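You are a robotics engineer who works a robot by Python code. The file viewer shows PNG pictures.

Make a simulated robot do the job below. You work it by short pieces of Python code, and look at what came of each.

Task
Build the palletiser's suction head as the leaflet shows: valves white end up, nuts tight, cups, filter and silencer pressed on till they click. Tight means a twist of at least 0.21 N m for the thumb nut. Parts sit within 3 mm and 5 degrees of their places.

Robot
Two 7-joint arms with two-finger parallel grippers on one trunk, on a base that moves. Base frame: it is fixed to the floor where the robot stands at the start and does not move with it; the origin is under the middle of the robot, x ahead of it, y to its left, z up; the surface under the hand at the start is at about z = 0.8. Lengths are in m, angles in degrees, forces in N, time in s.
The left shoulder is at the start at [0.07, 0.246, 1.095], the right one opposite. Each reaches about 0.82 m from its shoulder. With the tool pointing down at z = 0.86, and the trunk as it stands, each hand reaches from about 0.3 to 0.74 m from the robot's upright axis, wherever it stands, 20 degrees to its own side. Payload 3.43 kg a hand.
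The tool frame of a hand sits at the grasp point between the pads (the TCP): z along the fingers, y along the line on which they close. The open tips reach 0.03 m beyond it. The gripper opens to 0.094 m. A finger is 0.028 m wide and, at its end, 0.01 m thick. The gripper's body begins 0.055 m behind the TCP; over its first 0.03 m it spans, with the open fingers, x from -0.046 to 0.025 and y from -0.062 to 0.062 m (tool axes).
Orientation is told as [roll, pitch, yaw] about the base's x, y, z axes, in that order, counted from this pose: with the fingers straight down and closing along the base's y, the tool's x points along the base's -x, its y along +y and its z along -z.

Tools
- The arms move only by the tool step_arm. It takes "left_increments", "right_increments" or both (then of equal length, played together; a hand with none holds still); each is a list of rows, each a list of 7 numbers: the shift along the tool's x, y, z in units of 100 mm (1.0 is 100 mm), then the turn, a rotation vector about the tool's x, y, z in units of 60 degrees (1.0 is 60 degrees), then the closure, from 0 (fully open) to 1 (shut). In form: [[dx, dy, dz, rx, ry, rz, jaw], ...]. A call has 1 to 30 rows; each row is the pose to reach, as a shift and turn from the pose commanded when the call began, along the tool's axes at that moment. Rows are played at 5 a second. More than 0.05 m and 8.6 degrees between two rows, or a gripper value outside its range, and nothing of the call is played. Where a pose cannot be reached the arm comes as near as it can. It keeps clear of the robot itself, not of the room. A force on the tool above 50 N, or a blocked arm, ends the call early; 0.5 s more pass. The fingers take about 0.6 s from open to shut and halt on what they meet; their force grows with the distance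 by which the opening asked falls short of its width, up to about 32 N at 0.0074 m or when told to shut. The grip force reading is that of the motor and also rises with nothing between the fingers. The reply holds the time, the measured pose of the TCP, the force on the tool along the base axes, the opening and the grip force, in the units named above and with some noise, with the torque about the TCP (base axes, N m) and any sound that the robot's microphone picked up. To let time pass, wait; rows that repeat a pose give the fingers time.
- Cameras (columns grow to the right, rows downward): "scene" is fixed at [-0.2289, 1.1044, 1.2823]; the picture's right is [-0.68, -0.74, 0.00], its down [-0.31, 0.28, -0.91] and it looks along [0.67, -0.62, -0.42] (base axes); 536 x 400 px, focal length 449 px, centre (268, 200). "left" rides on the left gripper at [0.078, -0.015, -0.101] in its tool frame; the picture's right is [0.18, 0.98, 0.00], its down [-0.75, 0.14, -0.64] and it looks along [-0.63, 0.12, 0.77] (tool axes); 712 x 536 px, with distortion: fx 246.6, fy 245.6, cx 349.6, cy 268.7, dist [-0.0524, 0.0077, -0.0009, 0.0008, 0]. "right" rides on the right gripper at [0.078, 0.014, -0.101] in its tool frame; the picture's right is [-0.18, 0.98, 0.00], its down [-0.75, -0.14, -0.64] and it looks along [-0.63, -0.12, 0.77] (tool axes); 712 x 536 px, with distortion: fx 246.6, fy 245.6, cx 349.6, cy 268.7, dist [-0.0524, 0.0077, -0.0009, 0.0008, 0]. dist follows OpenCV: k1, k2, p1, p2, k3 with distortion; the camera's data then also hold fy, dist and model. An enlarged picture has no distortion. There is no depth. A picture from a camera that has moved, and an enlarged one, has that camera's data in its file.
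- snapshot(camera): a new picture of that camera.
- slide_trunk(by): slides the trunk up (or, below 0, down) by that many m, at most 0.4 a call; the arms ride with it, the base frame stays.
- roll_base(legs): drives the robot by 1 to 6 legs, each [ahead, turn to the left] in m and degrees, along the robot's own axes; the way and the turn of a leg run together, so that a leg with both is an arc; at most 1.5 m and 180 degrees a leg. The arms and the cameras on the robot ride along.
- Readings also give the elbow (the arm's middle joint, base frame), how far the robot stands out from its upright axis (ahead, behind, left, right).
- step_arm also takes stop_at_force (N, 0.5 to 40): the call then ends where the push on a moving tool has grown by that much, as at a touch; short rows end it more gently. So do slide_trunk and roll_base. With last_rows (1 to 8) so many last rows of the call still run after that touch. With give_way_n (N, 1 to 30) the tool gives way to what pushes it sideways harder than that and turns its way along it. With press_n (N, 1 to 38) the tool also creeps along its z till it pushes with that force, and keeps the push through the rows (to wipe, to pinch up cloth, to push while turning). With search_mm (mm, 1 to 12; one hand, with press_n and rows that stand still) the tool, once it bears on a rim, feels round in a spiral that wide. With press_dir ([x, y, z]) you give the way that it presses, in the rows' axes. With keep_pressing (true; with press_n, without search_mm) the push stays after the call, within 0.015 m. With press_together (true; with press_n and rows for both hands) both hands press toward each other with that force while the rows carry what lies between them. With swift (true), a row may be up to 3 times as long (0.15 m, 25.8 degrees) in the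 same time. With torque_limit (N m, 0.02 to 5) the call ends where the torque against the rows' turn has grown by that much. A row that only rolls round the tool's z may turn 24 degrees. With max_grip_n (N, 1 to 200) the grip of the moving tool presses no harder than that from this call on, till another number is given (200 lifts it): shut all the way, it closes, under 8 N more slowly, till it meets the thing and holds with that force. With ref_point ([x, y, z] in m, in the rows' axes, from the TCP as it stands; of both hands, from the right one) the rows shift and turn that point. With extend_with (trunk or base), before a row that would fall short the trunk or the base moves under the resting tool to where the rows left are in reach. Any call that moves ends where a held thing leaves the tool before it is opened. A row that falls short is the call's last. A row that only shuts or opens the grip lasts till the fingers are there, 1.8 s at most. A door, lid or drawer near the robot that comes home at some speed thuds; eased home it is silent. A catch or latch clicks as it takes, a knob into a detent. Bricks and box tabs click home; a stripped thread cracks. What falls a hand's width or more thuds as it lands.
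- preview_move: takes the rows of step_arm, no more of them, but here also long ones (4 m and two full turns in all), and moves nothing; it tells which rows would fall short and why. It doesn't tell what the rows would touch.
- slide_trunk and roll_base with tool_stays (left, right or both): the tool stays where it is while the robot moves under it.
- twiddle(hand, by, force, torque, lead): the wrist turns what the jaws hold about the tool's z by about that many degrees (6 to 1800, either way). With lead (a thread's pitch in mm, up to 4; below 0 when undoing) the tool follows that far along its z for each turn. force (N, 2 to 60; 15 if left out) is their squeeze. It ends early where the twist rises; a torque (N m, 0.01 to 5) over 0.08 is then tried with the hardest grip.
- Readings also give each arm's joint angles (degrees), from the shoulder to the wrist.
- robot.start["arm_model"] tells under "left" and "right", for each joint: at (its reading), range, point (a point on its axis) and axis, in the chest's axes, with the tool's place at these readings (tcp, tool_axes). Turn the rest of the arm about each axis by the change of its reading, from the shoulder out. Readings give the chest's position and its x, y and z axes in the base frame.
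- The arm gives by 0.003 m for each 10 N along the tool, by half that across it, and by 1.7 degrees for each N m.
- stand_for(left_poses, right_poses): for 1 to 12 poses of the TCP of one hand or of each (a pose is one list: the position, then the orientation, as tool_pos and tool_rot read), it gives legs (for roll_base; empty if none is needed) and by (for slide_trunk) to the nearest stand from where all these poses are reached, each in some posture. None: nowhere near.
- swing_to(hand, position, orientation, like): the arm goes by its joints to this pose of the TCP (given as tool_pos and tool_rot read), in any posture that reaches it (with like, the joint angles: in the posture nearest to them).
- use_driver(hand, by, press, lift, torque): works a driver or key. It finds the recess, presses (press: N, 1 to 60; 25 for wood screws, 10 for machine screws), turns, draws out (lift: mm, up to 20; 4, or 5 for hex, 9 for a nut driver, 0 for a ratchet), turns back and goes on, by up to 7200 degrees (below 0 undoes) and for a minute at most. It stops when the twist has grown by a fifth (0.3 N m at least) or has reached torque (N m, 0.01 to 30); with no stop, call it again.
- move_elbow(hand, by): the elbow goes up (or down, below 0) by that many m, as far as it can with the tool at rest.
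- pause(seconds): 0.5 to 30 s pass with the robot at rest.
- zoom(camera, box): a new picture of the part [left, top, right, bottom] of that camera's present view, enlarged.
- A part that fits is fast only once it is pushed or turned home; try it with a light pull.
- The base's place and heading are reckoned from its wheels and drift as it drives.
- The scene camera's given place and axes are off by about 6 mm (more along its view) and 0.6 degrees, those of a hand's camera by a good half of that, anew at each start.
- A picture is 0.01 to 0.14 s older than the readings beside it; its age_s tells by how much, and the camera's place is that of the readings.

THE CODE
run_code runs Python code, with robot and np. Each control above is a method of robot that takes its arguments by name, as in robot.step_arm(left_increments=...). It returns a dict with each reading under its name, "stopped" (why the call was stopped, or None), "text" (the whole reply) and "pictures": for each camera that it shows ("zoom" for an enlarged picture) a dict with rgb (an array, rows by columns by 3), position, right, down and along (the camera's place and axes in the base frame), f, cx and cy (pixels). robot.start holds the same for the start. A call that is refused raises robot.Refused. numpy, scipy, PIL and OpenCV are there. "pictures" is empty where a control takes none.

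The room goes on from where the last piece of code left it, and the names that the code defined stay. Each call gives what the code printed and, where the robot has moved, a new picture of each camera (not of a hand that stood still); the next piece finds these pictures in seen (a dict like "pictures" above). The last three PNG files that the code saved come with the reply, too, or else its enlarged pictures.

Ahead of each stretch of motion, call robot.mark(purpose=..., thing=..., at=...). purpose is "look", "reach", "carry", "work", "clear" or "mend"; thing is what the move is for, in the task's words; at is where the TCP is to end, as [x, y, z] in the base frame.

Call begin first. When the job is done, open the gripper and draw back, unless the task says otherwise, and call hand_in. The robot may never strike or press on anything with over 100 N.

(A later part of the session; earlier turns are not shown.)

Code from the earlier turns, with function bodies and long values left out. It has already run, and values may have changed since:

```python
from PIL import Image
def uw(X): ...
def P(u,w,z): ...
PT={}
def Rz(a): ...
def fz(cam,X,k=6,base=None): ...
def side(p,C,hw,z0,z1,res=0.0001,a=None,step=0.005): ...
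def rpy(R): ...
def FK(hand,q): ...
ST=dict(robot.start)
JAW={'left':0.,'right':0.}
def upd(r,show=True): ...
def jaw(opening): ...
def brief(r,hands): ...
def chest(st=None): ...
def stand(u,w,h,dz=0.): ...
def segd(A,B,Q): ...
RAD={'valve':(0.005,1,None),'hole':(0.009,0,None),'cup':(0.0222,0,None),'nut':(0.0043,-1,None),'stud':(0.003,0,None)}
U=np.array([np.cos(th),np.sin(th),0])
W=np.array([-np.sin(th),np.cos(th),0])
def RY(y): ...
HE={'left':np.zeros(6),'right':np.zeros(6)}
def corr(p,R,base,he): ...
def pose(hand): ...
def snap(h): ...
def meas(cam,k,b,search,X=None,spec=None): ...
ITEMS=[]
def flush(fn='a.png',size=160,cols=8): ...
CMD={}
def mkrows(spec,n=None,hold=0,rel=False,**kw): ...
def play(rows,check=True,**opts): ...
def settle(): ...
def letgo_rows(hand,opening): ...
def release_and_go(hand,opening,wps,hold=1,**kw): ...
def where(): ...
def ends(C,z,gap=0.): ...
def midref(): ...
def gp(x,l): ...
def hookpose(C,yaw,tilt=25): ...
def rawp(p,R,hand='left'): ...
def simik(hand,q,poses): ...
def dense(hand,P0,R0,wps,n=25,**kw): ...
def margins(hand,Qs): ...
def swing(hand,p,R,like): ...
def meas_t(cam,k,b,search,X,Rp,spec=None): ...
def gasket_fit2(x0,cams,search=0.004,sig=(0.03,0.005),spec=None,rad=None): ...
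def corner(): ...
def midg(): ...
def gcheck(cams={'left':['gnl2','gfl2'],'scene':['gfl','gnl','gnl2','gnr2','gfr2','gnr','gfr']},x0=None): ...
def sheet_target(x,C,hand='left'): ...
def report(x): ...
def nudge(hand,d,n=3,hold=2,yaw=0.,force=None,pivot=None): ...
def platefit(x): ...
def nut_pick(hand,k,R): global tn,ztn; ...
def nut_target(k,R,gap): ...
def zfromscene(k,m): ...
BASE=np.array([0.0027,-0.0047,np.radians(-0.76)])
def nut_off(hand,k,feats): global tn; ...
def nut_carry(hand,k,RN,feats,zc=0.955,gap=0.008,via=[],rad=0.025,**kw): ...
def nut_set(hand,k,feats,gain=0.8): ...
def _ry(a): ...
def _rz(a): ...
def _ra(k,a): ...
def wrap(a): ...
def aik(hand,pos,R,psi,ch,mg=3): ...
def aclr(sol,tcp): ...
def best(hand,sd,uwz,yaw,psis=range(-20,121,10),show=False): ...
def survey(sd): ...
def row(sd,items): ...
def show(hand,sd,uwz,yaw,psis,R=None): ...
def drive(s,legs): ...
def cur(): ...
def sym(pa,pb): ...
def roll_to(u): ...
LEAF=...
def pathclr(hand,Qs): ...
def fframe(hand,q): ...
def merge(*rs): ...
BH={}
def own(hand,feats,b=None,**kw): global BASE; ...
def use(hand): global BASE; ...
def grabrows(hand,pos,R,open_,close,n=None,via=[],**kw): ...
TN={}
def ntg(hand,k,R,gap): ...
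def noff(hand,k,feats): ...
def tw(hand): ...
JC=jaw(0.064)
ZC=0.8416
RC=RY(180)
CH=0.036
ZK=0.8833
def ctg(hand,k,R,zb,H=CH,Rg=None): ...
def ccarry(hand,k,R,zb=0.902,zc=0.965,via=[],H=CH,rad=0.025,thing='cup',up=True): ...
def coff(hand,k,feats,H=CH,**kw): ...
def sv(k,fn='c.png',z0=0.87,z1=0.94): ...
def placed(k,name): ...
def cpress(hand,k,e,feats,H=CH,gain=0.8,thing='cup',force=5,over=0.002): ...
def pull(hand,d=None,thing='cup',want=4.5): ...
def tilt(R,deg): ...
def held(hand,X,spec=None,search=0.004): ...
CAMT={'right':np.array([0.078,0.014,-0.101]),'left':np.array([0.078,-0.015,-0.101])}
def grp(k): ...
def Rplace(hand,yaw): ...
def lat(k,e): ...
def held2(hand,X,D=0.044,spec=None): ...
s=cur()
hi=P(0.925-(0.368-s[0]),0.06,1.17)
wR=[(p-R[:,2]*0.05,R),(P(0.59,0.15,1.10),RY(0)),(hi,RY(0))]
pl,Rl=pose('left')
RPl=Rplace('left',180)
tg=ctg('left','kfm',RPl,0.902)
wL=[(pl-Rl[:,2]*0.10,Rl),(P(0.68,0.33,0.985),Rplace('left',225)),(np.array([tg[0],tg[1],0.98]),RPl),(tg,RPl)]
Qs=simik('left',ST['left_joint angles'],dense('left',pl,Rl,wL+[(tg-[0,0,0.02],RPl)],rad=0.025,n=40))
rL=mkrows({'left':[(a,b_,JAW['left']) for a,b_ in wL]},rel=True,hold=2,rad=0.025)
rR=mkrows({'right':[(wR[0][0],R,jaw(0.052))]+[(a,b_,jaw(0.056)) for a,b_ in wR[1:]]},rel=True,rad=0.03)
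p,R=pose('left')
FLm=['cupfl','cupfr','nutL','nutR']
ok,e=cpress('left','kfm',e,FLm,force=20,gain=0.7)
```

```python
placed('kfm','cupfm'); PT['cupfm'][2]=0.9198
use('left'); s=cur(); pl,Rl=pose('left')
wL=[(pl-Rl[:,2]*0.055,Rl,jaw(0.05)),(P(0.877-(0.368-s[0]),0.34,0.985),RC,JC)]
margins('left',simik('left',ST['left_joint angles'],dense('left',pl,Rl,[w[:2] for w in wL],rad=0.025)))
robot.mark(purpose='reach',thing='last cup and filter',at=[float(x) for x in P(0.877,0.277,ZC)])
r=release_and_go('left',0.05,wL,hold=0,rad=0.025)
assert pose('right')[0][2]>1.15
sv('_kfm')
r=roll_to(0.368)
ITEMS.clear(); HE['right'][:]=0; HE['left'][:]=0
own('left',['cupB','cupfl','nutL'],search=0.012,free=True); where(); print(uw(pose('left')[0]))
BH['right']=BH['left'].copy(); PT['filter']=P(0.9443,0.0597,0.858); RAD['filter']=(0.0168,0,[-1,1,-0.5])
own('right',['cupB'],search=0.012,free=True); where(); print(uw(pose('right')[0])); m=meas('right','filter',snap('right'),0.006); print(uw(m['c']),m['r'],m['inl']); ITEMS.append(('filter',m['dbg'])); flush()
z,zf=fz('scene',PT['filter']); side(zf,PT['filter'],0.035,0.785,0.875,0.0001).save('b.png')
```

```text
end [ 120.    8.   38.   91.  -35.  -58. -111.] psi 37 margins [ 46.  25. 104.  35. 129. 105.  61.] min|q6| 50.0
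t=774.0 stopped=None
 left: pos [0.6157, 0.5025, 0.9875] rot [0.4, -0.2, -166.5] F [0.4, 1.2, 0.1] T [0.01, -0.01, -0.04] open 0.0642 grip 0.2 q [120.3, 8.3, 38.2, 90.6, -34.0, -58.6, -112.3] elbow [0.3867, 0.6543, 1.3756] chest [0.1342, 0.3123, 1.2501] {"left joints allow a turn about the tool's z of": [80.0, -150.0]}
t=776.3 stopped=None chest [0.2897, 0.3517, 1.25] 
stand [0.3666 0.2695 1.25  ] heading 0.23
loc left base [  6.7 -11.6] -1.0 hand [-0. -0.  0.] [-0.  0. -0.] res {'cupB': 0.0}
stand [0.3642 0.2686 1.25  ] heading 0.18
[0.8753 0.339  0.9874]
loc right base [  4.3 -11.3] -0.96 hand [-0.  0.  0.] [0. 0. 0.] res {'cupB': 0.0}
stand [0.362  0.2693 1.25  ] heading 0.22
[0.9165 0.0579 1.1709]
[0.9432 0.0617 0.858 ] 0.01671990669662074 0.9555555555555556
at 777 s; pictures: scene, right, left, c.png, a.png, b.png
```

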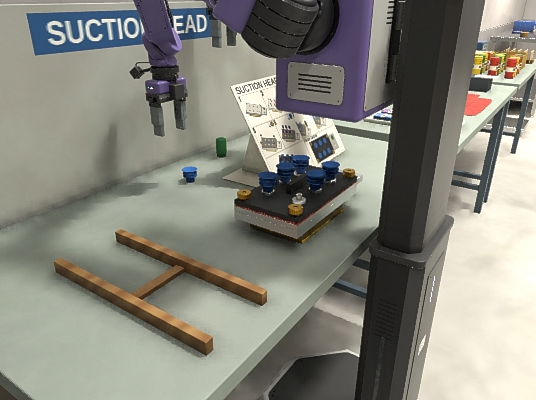

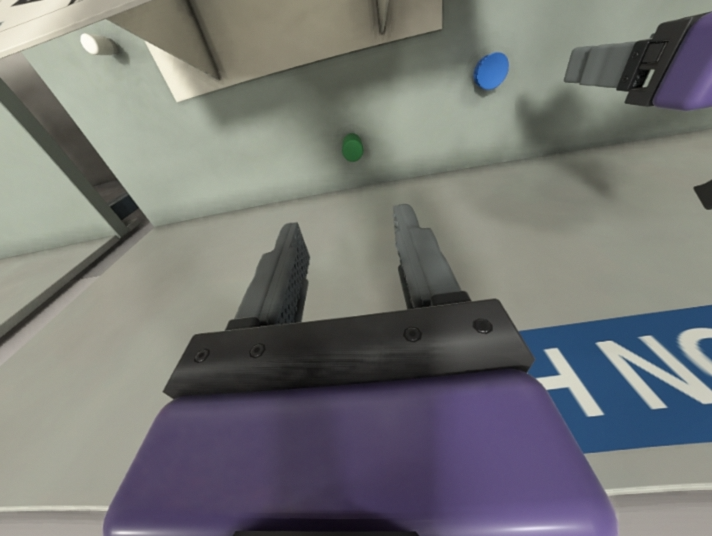

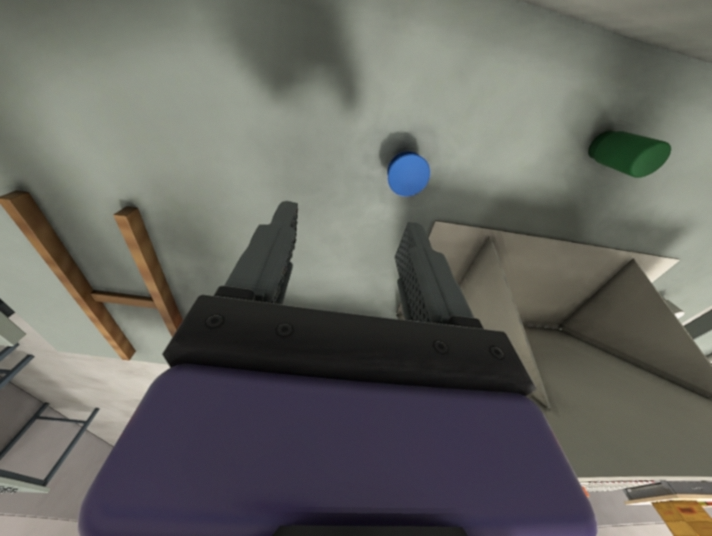

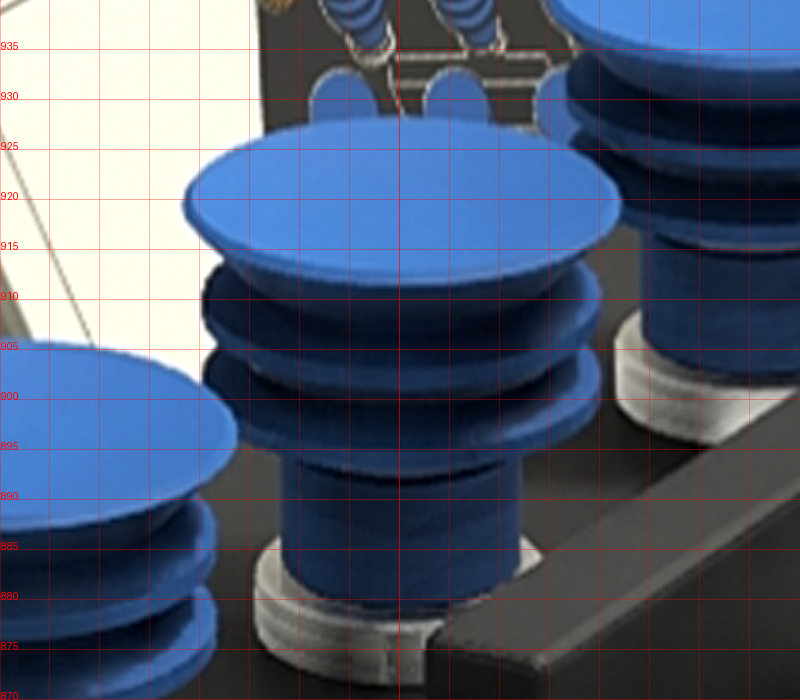

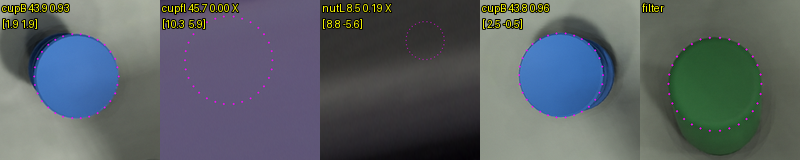

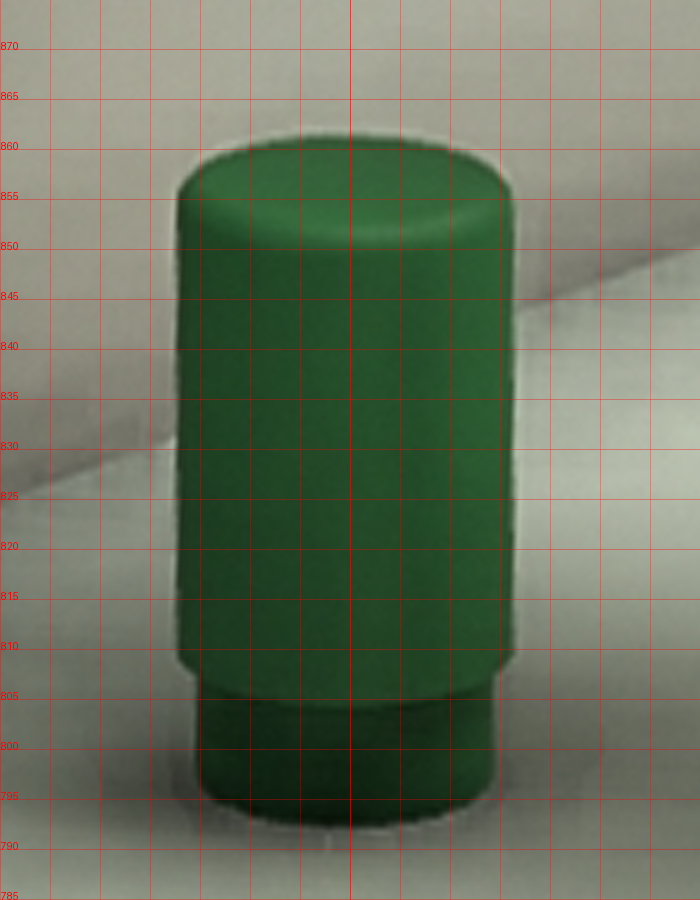

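```python
PT['filter']=P(0.9432,0.0617,0.8555); RAD['filter']=(0.0169,0,[-1,1,-0.5]); fl=PT['filter']; cB=PT['cupB']; ZF=0.860
use('right'); p,R=pose('right'); gF=np.array([fl[0],fl[1],ZF]); hF=gF+[0,0,0.045]
wR=[(np.array([fl[0],fl[1],1.08])-0.005*U,RY(0)),(hF,RY(0))]
Qs=simik('right',ST['right_joint angles'],dense('right',p,R,wR+[(gF,RY(0))])); margins('right',Qs); pathclr('right',Qs)
rR=mkrows({'right':[(a,b_,jaw(0.056)) for a,b_ in wR]},rel=True,hold=2,acc=0.01)
use('left'); pl,Rl=pose('left'); wL=[(np.array([cB[0],cB[1],0.92]),RC),(np.array([cB[0],cB[1],0.887]),RC)]
Ql=simik('left',ST['left_joint angles'],dense('left',pl,Rl,wL+[(np.array([cB[0],cB[1],ZC]),RC)])); margins('left',Ql); pathclr('left',Ql)
rL=mkrows({'left':[(a,b_,JC) for a,b_ in wL]},rel=True,n=9)
c,Q=chest()
for h,q in(('right',Qs[-1]),('left',Ql[-1])):
    t,R_,pts=FK(h,q); pts=np.array([corr(Q@x+c,np.eye(3),BASE,np.zeros(6))[0] for x in pts]); assert min(segd(pts[3],pts[5],LEAF),segd(pts[1],pts[3],LEAF))>0.075
robot.mark(purpose='reach',thing='last cup and filter',at=[float(x) for x in gF])
r=play(merge(rR,rL))
ITEMS.clear(); own('right',['filter'],free=True); print(uw(pose('right')[0]-hF)*1000); own('left',['cupB'],free=True); print(uw(pose('left')[0]-cB)*1000); flush()
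```

```text
end [ 93.  24.  46.  69. -52. -61.  52.] psi 52 margins [ 39.  47.  98.  58. 112.  68. 107.] min|q6| 61.0
  arm-axis clearance to leaflet: min 0.091 end 0.091
  end [  97.   -7.   34.   69.  -39.  -51. -111.] psi 37 margins [ 49.  16. 109.  53. 125. 106.  60.] min|q6| 51.0
  arm-axis clearance to leaflet: min 0.112 end 0.113
t=779.5 stopped=None
 right: pos [0.9038, 0.2877, 0.9062] rot [-0.1, -0.2, 13.8] F [0.1, 0.0, -0.2] T [0.03, 0.03, 0.01] open 0.056 grip 0.1 q [100.0, 26.3, 45.2, 73.8, -49.1, -64.6, 54.2] elbow [0.7036, 0.0889, 1.2775]
 left: pos [0.7831, 0.4811, 0.8874] rot [-0.2, 0.3, -166.6] F [0.7, -0.2, -0.3] T [0.02, -0.01, -0.02] open 0.0642 grip 0.1 q [104.5, -5.4, 36.1, 75.3, -37.8, -52.3, -109.8] elbow [0.5826, 0.6331, 1.3007] chest [0.2876, 0.3522, 1.2514] {'left_mean force': [0.02, -0.35, -0.29], 'right_mean force': [-0.04, 0.15, -0.03], "left joints allow a turn about the tool's z of": [80.0, -120.0], "right joints allow a turn about the tool's z of": [170.0, -240.0]}
loc right base [  3.  -11.5] -0.99 hand [-0. -0. -0.] [-0.  0.  0.] res {'filter': 0.0}
[-1.5362 -0.6194  1.1989]
loc left base [  8.8 -10.6] -0.98 hand [ 0.  0. -0.] [ 0. -0.  0.] res {'cupB': 0.0}
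[-0.5538  0.0134 53.4391]
at 780 s; pictures: scene, right, left, a.png
```

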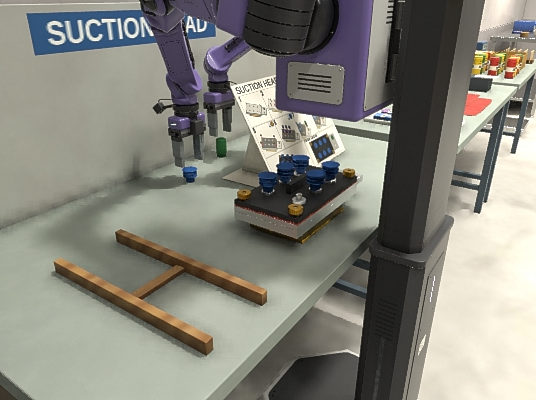

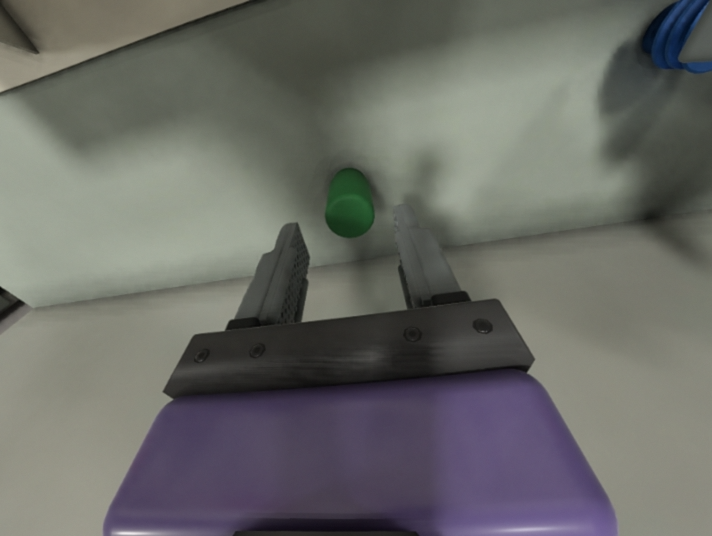

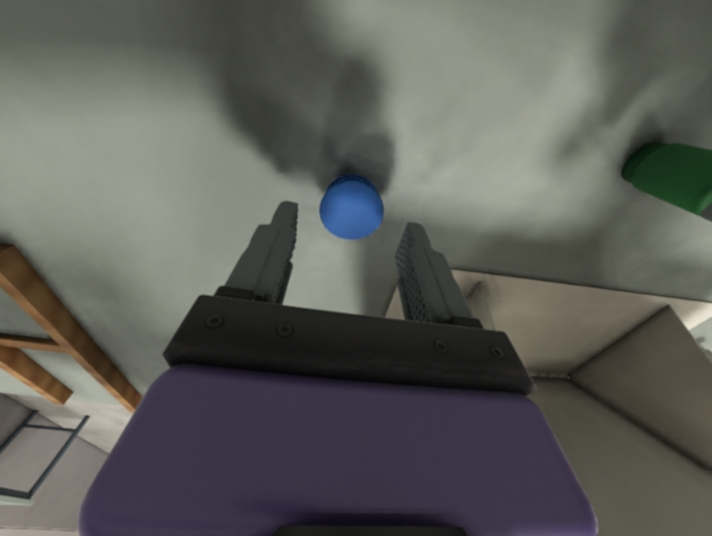

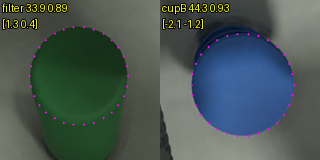

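```python
use('right'); rR=grabrows('right',gF,RY(0),0.054,0.025,n=6,acc=0.008)
use('left'); rL=grabrows('left',np.array([cB[0],cB[1],ZC]),RC,0.062,0.032,n=6,acc=0.008)
r=play(merge(rR,rL)); ITEMS.clear()
held('right',fl,RAD['filter']); held('left',cB); flush()
z,zf=fz('scene',fl); side(zf,fl,0.04,0.785,0.875,0.0001).save('b.png')
```

```text
t=781.9 stopped=None
 right: pos [0.9061, 0.2909, 0.858] rot [0.1, 0.1, 13.8] F [0.1, -1.2, -1.0] T [-0.01, 0.02, 0.01] open 0.0336 grip 28.3 q [92.9, 23.4, 46.1, 66.8, -50.2, -61.9, 51.3] elbow [0.706, 0.1065, 1.2436]
 left: pos [0.7847, 0.4807, 0.8403] rot [0.2, -0.2, -166.0] F [0.4, 0.5, 0.8] T [-0.04, -0.02, 0.05] open 0.0403 grip 26.3 q [97.3, -7.2, 34.3, 68.7, -38.9, -50.6, -111.7] elbow [0.584, 0.6257, 1.2621] chest [0.2886, 0.3519, 1.2497] {'left_mean force': [-0.12, 0.1, 0.43], 'right_mean force': [-0.11, -0.32, 0.02], "left joints allow a turn about the tool's z of": [70.0, -120.0], "right joints allow a turn about the tool's z of": [170.0, -230.0]}
right in hand [ 1.49 -0.32  2.5 ] dia 33.8 0.53 moved [-0.   1.6  0. ]
left in hand [ 0.27 -0.4   6.34] dia 43.7 0.63 moved [ 1.1 -0.4  0. ]
at 782 s; pictures: scene, right, left, a.png, b.png
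```

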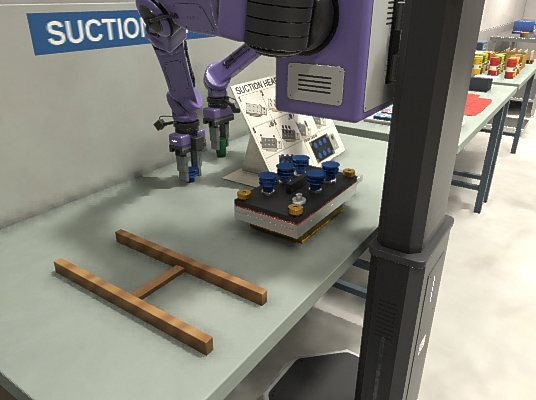

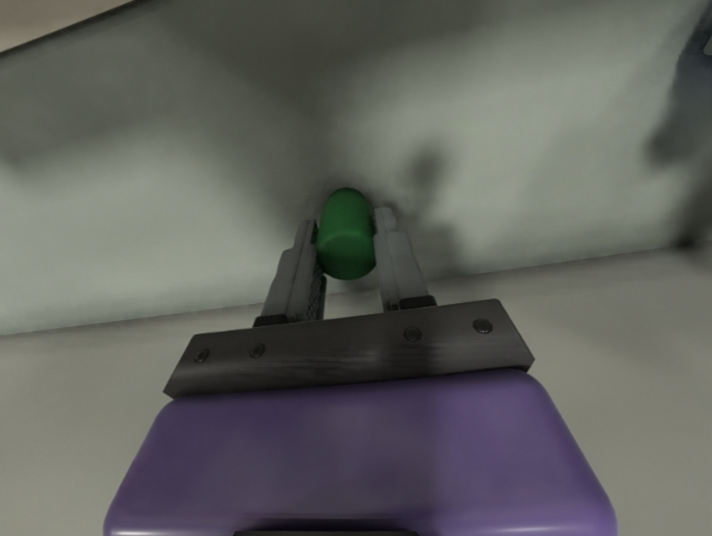

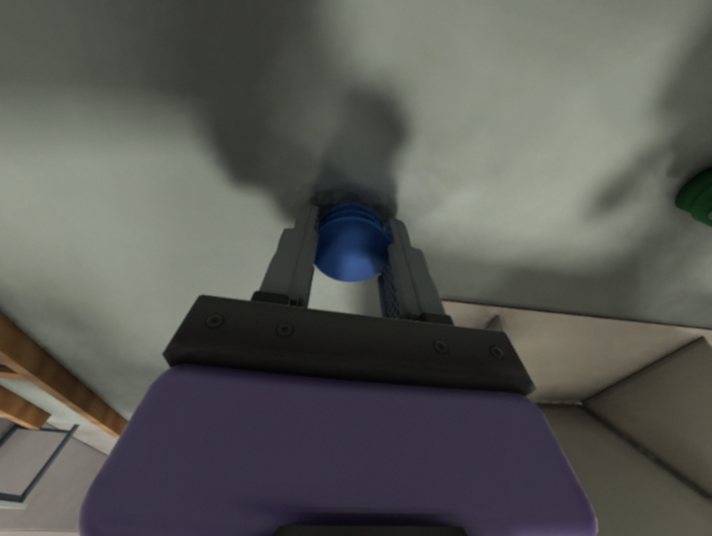

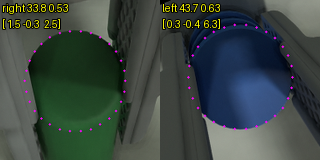

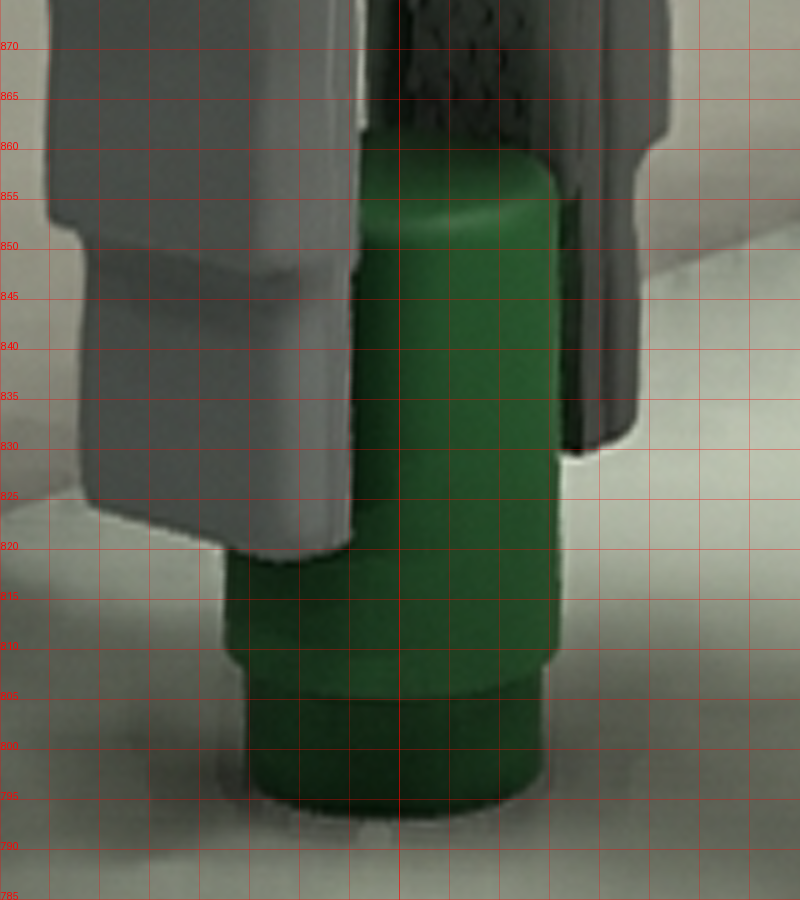

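```python
TN['left']=CAMT['left']+(TN['left']-CAMT['left'])*44.0/43.7; HF=0.0575; HS=0.040; del PT['cupB'],PT['filter']
use('right'); s=cur(); print(s)
RS=tilt(RY(90),-15); gS=P(0.741,-0.263,0.826)-RS[:,2]*0.016; print(uw(RS[:,2]),uw(gS))
def q4s(hand,sd,p,R,psis=(20,40,60)):
    ch=stand(*sd); o=[]
    for ps in psis:
        a=[x for x in aik(hand,p,R,ps,ch,mg=0) if x[0][5]<0 and x[0][0]>0]
        o.append((ps,a[0][0].round(0).astype(int).tolist(),round(aclr(a[0],p),3)) if a else None)
    return o
for L,t in ((-0.19,12),(-0.19,16),(-0.20,20)):
    e_=drive(s,[(L,t)]); sd=(*e_,0.156); print('stand',e_.round(3))
    print(' knl',q4s('left',sd,P(0.469,0.369,0.98),RC,(30,))); print(' gn',q4s('right',sd,P(0.5415,0.109,0.96),RY(0),(40,)))
    print(' sil',q4s('right',sd,gS,RS,(20,50)))
    for yaw in (90,180): print(' wn',yaw,q4s('right',sd,P(0.4754,0.109,0.93),tilt(RY(yaw),-15),(40,)))
```

```text
(np.float64(0.35948133401927046), np.float64(0.2700154299135113), np.float64(0.19060514477613388))
[ 0.      0.2588 -0.9659] [ 0.741  -0.2671  0.8415]
stand [ 0.171  0.25  12.191]
 knl [(30, [136, 4, 40, 130, -54, -38, -93], np.float64(0.366))]
 gn [(40, [139, 35, 17, 138, -75, -43, 98], np.float64(0.257))]
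 sil [(20, [87, 56, 21, 40, 10, -70, -109], np.float64(0.105)), (50, [73, 65, 62, 40, -21, -75, -97], np.float64(0.107))]
 wn 90 [None]
 wn 180 [(40, [131, 33, 17, 138, -62, -41, -92], np.float64(0.253))]
stand [ 0.172  0.243 16.191]
 knl [(30, [135, 2, 42, 127, -51, -39, -97], np.float64(0.366))]
 gn [(40, [143, 37, 12, 141, -78, -43, 102], np.float64(0.257))]
 sil [(20, [94, 63, 15, 47, 8, -66, -110], np.float64(0.106)), (50, [73, 73, 62, 47, -24, -72, -97], np.float64(0.107))]
 wn 90 [None]
 wn 180 [(40, [133, 36, 13, 141, -66, -39, -88], np.float64(0.253))]
stand [ 0.164  0.235 20.191]
 knl [(30, [134, -1, 43, 122, -48, -41, -104], np.float64(0.366))]
 gn [(40, [146, 40, 7, 142, -79, -42, 103], np.float64(0.257))]
 sil [(20, [97, 68, 12, 49, 8, -64, -111], np.float64(0.106)), (50, [68, 78, 67, 49, -24, -71, -97], np.float64(0.108))]
 wn 90 [None]
 wn 180 [(40, [136, 39, 9, 142, -68, -39, -87], np.float64(0.253))]
at 782 s; pictures: none, as the robot has not moved
```

```python
use('right'); s=cur(); leg=(-0.19,11.); e_=drive(s,[leg])
p,R=pose('right'); wR=[(p+[0,0,0.08],R),(p+[0,0,0.315]-0.03*U,R)]
Qs=simik('right',ST['right_joint angles'],dense('right',p,R,wR)); margins('right',Qs); pathclr('right',Qs)
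rR=mkrows({'right':[(a,b_,JAW['right']) for a,b_ in wR]},rel=True)
use('left'); s=cur(); e_=drive(s,[leg]); d_=Rz(np.radians(-leg[1]))[:2,:2]@(np.array([0.472,0.369])-e_[:2])+np.array(s[:2]); print('left goes to',d_)
pl,Rl=pose('left'); wL=[(pl+[0,0,0.07]+0.01*W,Rl),(P(0.80,0.33,0.975),Rplace('left',175)),(P(d_[0],d_[1],0.985),Rplace('left',180-leg[1]))]
Ql=simik('left',ST['left_joint angles'],dense('left',pl,Rl,wL)); margins('left',Ql); pathclr('left',Ql)
rL=mkrows({'left':[(a,b_,JAW['left']) for a,b_ in wL]},rel=True,n=len(rR['right_increments']))
robot.mark(purpose='carry',thing='last cup and filter',at=[float(x) for x in P(0.469,0.369,0.927)])
r=play(merge(rR,rL))
assert pose('right')[0][2]>1.16 and ST['right_opening']>0.031 and ST['left_opening']>0.037 and pose('left')[0][2]>0.975
r=upd(robot.roll_base(legs=[list(leg)]),False); brief(r,[]); CMD.clear(); settle()
ITEMS.clear(); HE['left'][:]=0; FLn=['cupfl','cupfm','cupfr','cupnm','cupnr','nutL','nutNL']; e=coff('left','knl',FLn+['knl'],search=0.012,free=True); where(); flush()
print(uw(pose('right')[0]),uw(pose('left')[0]))
```

```text
end [131.  33.  49.  86. -26. -96.  66.] psi 56 margins [ 39.  46.  98.  58. 114.  68. 106.] min|q6| 62.0
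  arm-axis clearance to leaflet: min 0.09 end 0.317
left goes to [0.6779 0.3293]
  end [140.   2.  39. 131. -49. -35. -97.] psi 26 margins [ 30.  16. 108.  13. 115. 111.  60.] min|q6| 35.0
  arm-axis clearance to leaflet: min 0.114 end 0.198
t=784.6 stopped=None
 right: pos [0.8793, 0.2832, 1.1747] rot [0.1, 0.1, 13.8] F [0.3, -0.1, -0.4] T [-0.01, -0.01, 0.0] open 0.0336 grip 27.7 q [131.0, 33.2, 49.3, 84.8, -25.5, -96.4, 65.6] elbow [0.6478, 0.043, 1.4037]
 left: pos [0.5777, 0.486, 0.9861] rot [0.2, -0.4, -177.0] F [-0.6, 0.0, 0.2] T [0.03, 0.03, 0.03] open 0.0403 grip 25.9 q [139.5, 2.7, 39.2, 130.8, -49.4, -35.4, -96.7] elbow [0.497, 0.6512, 1.4562] chest [0.2881, 0.3533, 1.2514] {"left joints allow a turn about the tool's z of": [100.0, -110.0], "right joints allow a turn about the tool's z of": [150.0, -290.0]}
t=786.9 stopped=None chest [0.112, 0.2898, 1.2506] 
loc left base [  7.9 -10.1] -0.96 hand [-0.   0.  -0.5] [0.01 0.01 0.  ] res {'cupfl': 0.14, 'cupfm': 0.11, 'cupfr': 0.07, 'cupnm': 0.04, 'cupnr': 0.05, 'nutL': 0.18, 'nutNL': 0.06, 'knl': 0.13}
left foot - collar (u,w,z) [ 3.95  1.74 58.59]
stand [0.1784 0.2529 1.2511] heading 11.16
[0.7637 0.1551 1.1735] [0.4731 0.37   0.985 ]
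at 787 s; pictures: scene, right, left, a.png
```

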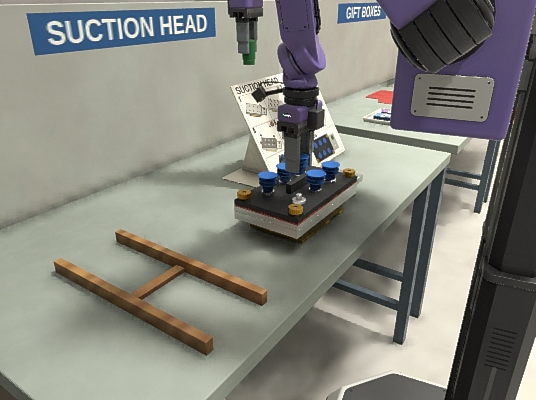

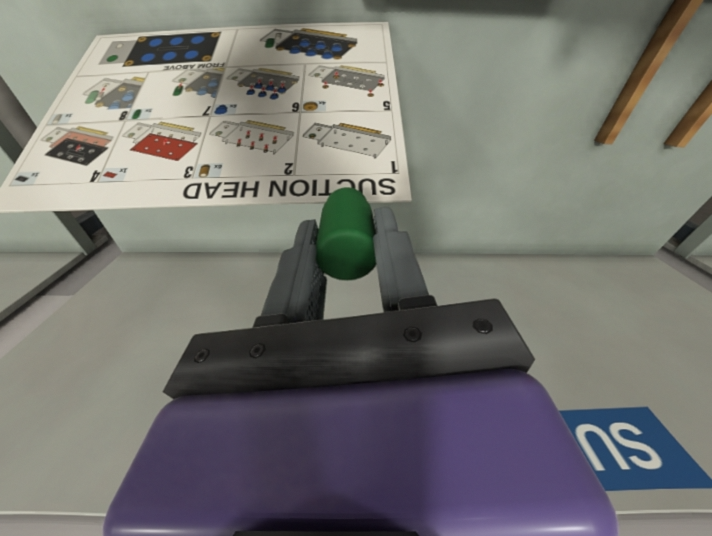

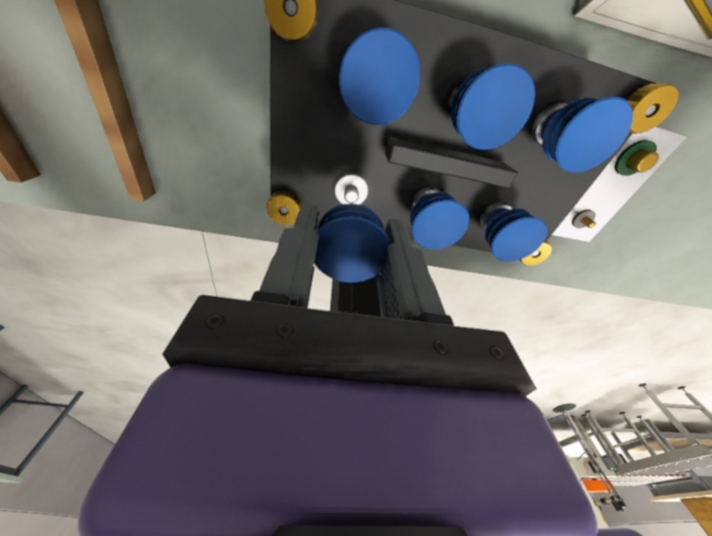

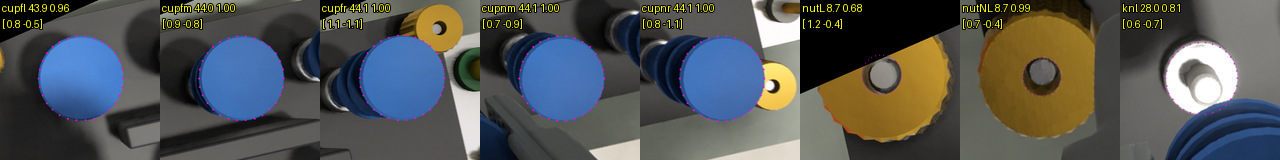

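```python
use('left'); RPl=Rplace('left',180); tg=ctg('left','knl',RPl,0.902)
rL=mkrows({'left':[(tg+[0,0,0.015],RPl,JAW['left']),(tg,RPl,JAW['left'])]},rel=True,hold=2,acc=0.008)
BH['right']=BH['left']+np.array([-0.004,0,0]); use('right'); HE['right'][:]=0; p,R=pose('right'); RPr=Rplace('right',0); tgF=ctg('right','gn',RPr,0.895,HF)
wR=[(P(0.63,0.12,1.13),RPr),(np.array([tgF[0],tgF[1],0.99]),RPr),(tgF,RPr)]
Qs=simik('right',ST['right_joint angles'],dense('right',p,R,wR+[(tgF-[0,0,0.042],RPr)],rad=0.04,n=40)); margins('right',Qs); pathclr('right',Qs)
rR=mkrows({'right':[(a,b_,JAW['right']) for a,b_ in wR]},rel=True,hold=2)
robot.mark(purpose='carry',thing='last cup and filter',at=[float(x) for x in P(0.469,0.369,0.927)])
r=play(merge(rL,rR)); ITEMS.clear()
FLn=['cupfl','cupfm','cupfr','cupnm','cupnr','nutNL']; e=coff('left','knl',FLn); lat('knl',e); flush(); sv('knl',z1=0.95)
```

```text
end [119.  48.  29. 133. -88. -57. 106.] psi 57 margins [24. 56. 98.  5. 76. 68. 66.] min|q6| 57.0
  arm-axis clearance to leaflet: min 0.232 end 0.232
t=790.2 stopped=None
 left: pos [0.3669, 0.4728, 0.9477] rot [0.2, -0.2, -166.1] F [1.0, 0.2, 0.2] T [0.0, -0.02, 0.01] open 0.0403 grip 26.0 q [135.5, -5.0, 35.3, 128.7, -56.6, -26.7, -93.2] elbow [0.2877, 0.5941, 1.438]
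 right: pos [0.5049, 0.2352, 0.9528] rot [0.0, 0.0, 13.6] F [0.4, 0.8, 0.4] T [-0.01, 0.0, 0.01] open 0.0335 grip 28.0 q [127.4, 51.1, 28.3, 136.9, -79.6, -61.8, 103.3] elbow [0.524, -0.0302, 1.3501] chest [0.1107, 0.2905, 1.2511] {'left_mean force': [-0.08, 0.27, -0.09], 'right_mean force': [0.28, 0.43, -0.69], "left joints allow a turn about the tool's z of": [100.0, -60.0], "right joints allow a turn about the tool's z of": [70.0, -270.0]}
loc left base [  8.2 -10.4] -0.97 hand [ 0.3 -0.2 -1.5] [ 0.03  0.01 -0.01] res {'cupfl': 0.08, 'cupfm': 0.06, 'cupfr': 0.18, 'cupnm': 0.07, 'cupnr': 0.1, 'nutNL': 0.07}
left foot - collar (u,w,z) [ 0.77  0.07 19.85]
expected sideways offset in the scene view -0.7
at 790 s; pictures: scene, right, left, a.png, c.png
```

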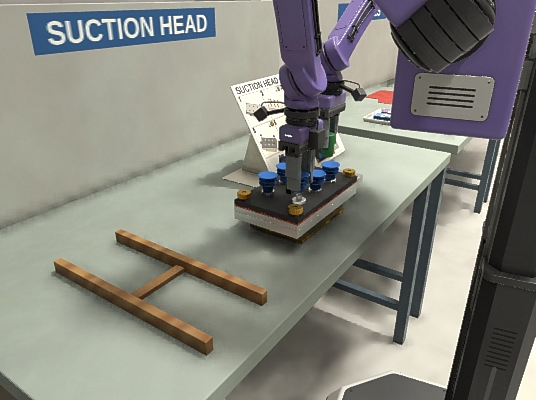

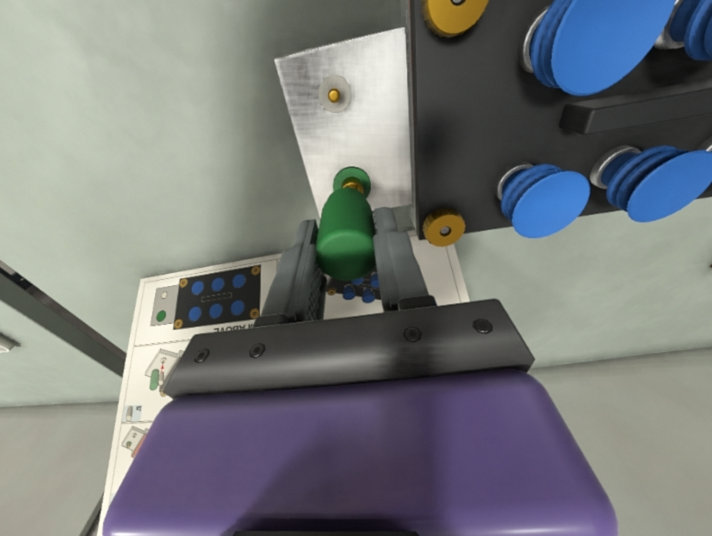

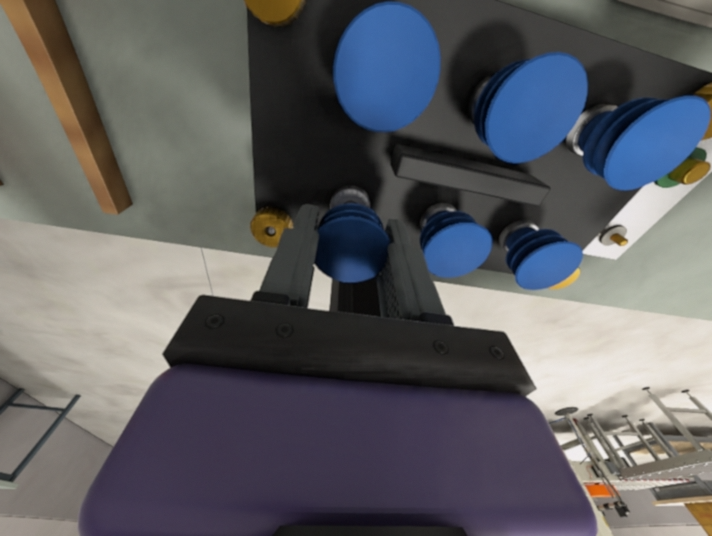

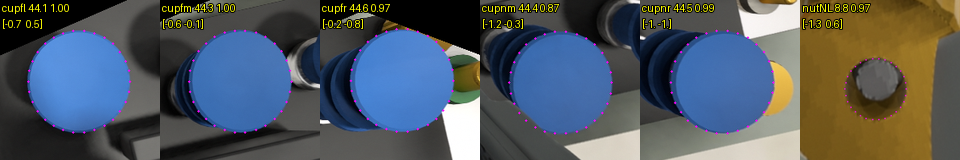

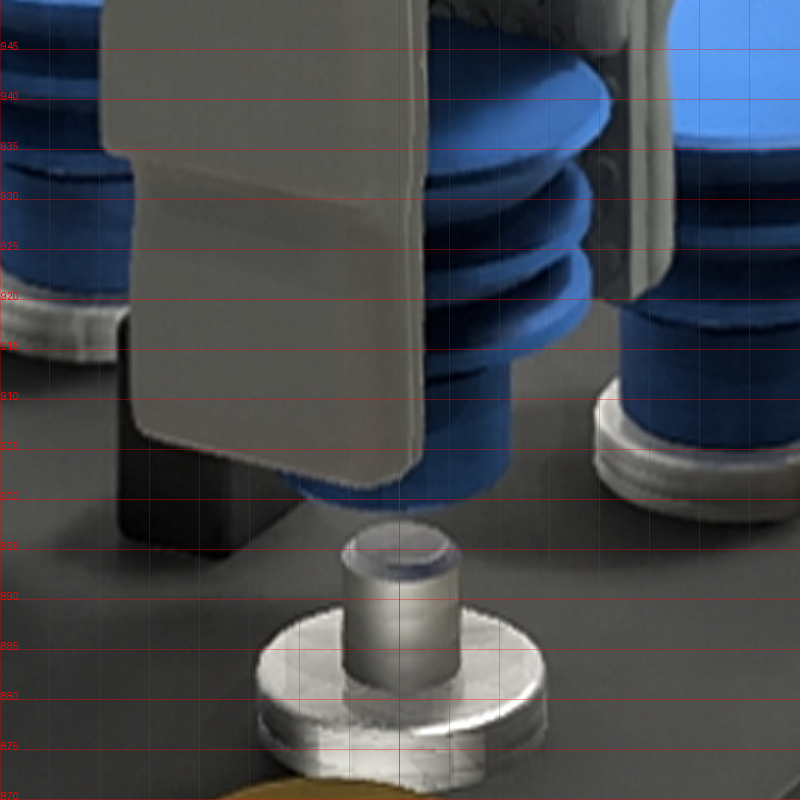

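```python
ok,e=cpress('left','knl',e,FLn,force=20,gain=1.0); sv('knl')
```

```text
t=792.3 stopped=None
 left: pos [0.3669, 0.4729, 0.9274] rot [0.0, -0.1, -166.1] F [1.0, 0.2, 10.3] T [0.08, 0.03, 0.02] open 0.0403 grip 25.9 q [133.3, -9.1, 33.1, 127.2, -59.8, -22.5, -91.3] elbow [0.3, 0.5797, 1.4254] chest [0.1108, 0.288, 1.2515] {"left joints allow a turn about the tool's z of": [100.0, -40.0], 'heard': 'snap'}
 off [0.7 0.3 1.6]
loc left base [  7.9 -10.7] -0.94 hand [-0.4 -0.3 -0.8] [0.01 0.01 0.01] res {'cupfl': 0.01, 'cupfm': 0.01, 'cupnm': 0.06, 'cupnr': 0.08, 'nutNL': 0.15}
left foot - collar (u,w,z) [-0.39 -0.01  0.21]
t=793.3 stopped=None
 left: pos [0.3669, 0.4729, 0.9274] rot [0.0, -0.2, -166.1] F [-1.3, -0.6, -2.8] T [0.07, 0.03, 0.02] open 0.0403 grip 25.4 q [133.5, -9.1, 33.3, 127.3, -59.8, -22.6, -91.2] elbow [0.2992, 0.5815, 1.4275] chest [0.1116, 0.2895, 1.2515] {'left_mean force': [-0.44, -0.39, -2.56], 'right_mean force': [0.26, 0.32, -0.84], "left joints allow a turn about the tool's z of": [100.0, -40.0]}
asked 4.6 rose 0.0 mm; mean force [-0.44, -0.39, -2.56]
at 793 s; pictures: scene, left, c.png
```

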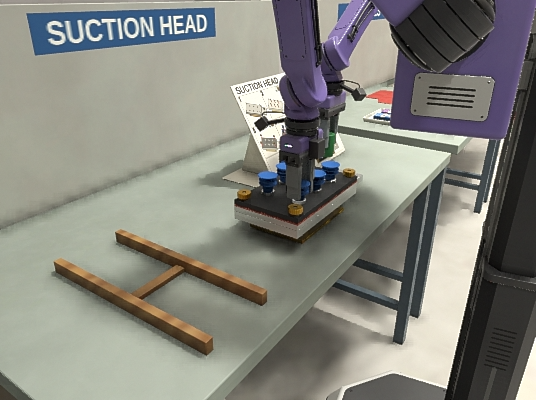

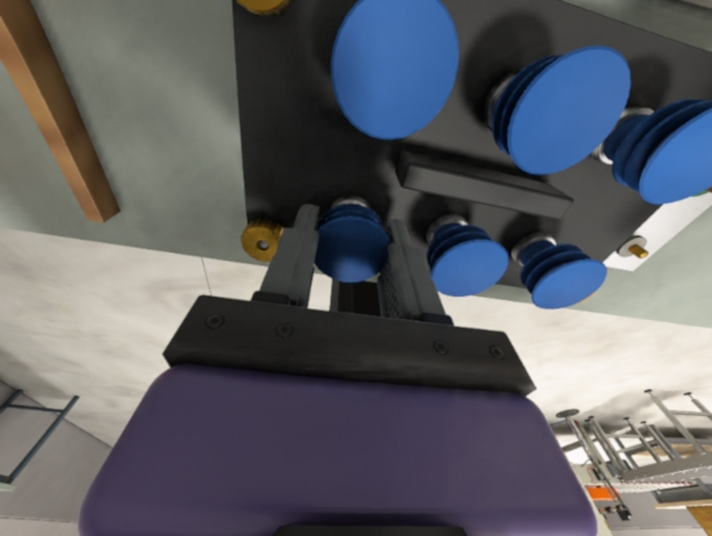

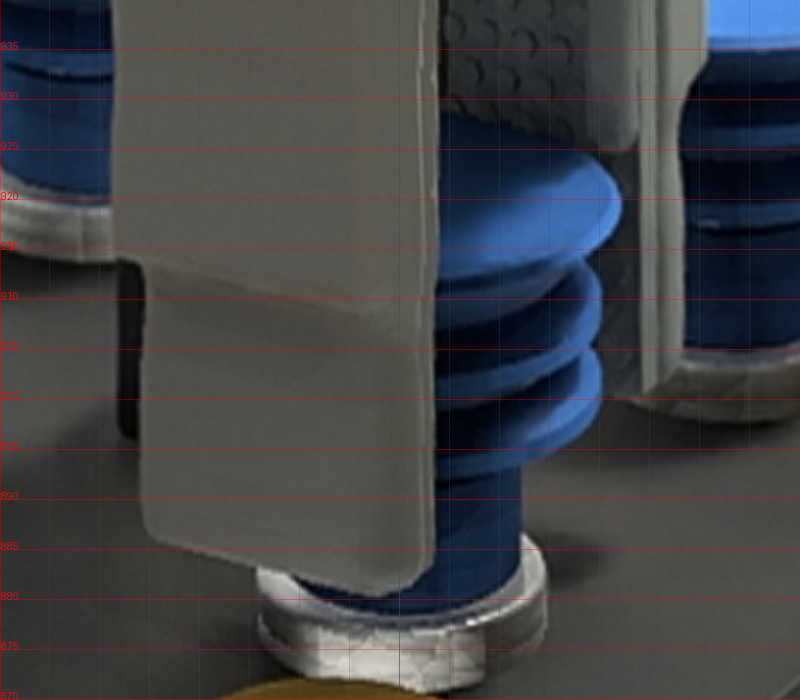

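```python
placed('knl','cupnl'); PT['cupnl'][2]=0.9198
ITEMS.clear(); FG=['wn','nutR','cupfr','cupfm','cupnr']; e=coff('right','gn',FG,H=HF,free=True,search=0.008)
m=meas('right','gn',snap('right'),0.003); print('gn seen',uw(m['c']-m['X'])*1000,m['inl'])
use('right'); tgF=ctg('right','gn',RPr,0.872,HF); rR=mkrows({'right':[(tgF,RPr,JAW['right'])]},rel=True,n=6,hold=2)
use('left'); pl,Rl=pose('left'); wL=[(pl+[0,0,0.055],Rl,jaw(0.051)),(P(0.55,0.60,1.05),Rl,JC)]
margins('left',simik('left',ST['left_joint angles'],dense('left',pl,Rl,[w[:2] for w in wL],rad=0.025)))
JAW['left']=jaw(0.051); rL=mkrows({'left':wL},rel=True,rad=0.025); rL['left_increments']=letgo_rows('left',0.051)+rL['left_increments']
robot.mark(purpose='carry',thing='filter',at=[float(x) for x in ctg('right','gn',RPr,0.8538,HF)])
r=play(merge(rL,rR))
e=coff('right','gn',FG,H=HF); lat('gn',e); flush()
z,zf=fz('scene',PT['gn']+[0,0,0.04]); side(zf,PT['gn'],0.04,0.85,0.95,0.000125).save('c.png')
z,zf=fz('right',PT['gn']+[0,0,0.03],3.5); Image.fromarray(z['rgb']).save('b.png')
```

```text
loc right base [  2.5 -10.4] -0.9 hand [-0.  -0.  -0.2] [-0.02  0.01  0.  ] res {'wn': 0.15, 'nutR': 0.23, 'cupfr': 0.02, 'cupfm': 0.14, 'cupnr': 0.04}
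right foot - collar (u,w,z) [-0.99 -3.14 39.22]
gn seen [-0.1574 -0.0369  0.    ] 0.6666666666666666
  end [ 150.   41.   17.  120.  -43.  -62. -134.] psi 43 margins [ 20.  14. 109.  12. 104. 102.  38.] min|q6| 23.0
t=796.5 stopped=None
 left: pos [0.3917, 0.7186, 1.0512] rot [0.3, -0.2, -166.2] F [-1.3, -0.2, -0.2] T [0.0, 0.02, 0.03] open 0.0637 grip 0.2 q [149.8, 40.6, 16.4, 119.6, -41.8, -61.8, -135.1] elbow [0.1213, 0.7638, 1.4327]
 right: pos [0.504, 0.2405, 0.9348] rot [0.0, 0.0, 13.6] F [0.5, -0.5, 0.0] T [0.01, 0.03, -0.01] open 0.0335 grip 27.7 q [123.1, 48.5, 28.7, 134.9, -83.4, -58.9, 104.9] elbow [0.5348, -0.0165, 1.3411] chest [0.1114, 0.2897, 1.2516] {"left joints allow a turn about the tool's z of": [50.0, -250.0], "right joints allow a turn about the tool's z of": [70.0, -270.0]}
loc right base [  2.9 -11.1] -0.86 hand [ 0.3 -0.6 -1.5] [-0.02 -0.    0.01] res {'wn': 0.11, 'nutR': 0.21, 'cupfr': 0.2}
right foot - collar (u,w,z) [-0.3   0.73 19.51]
expected sideways offset in the scene view -0.06
at 796 s; pictures: scene, right, left, a.png, c.png, b.png
```

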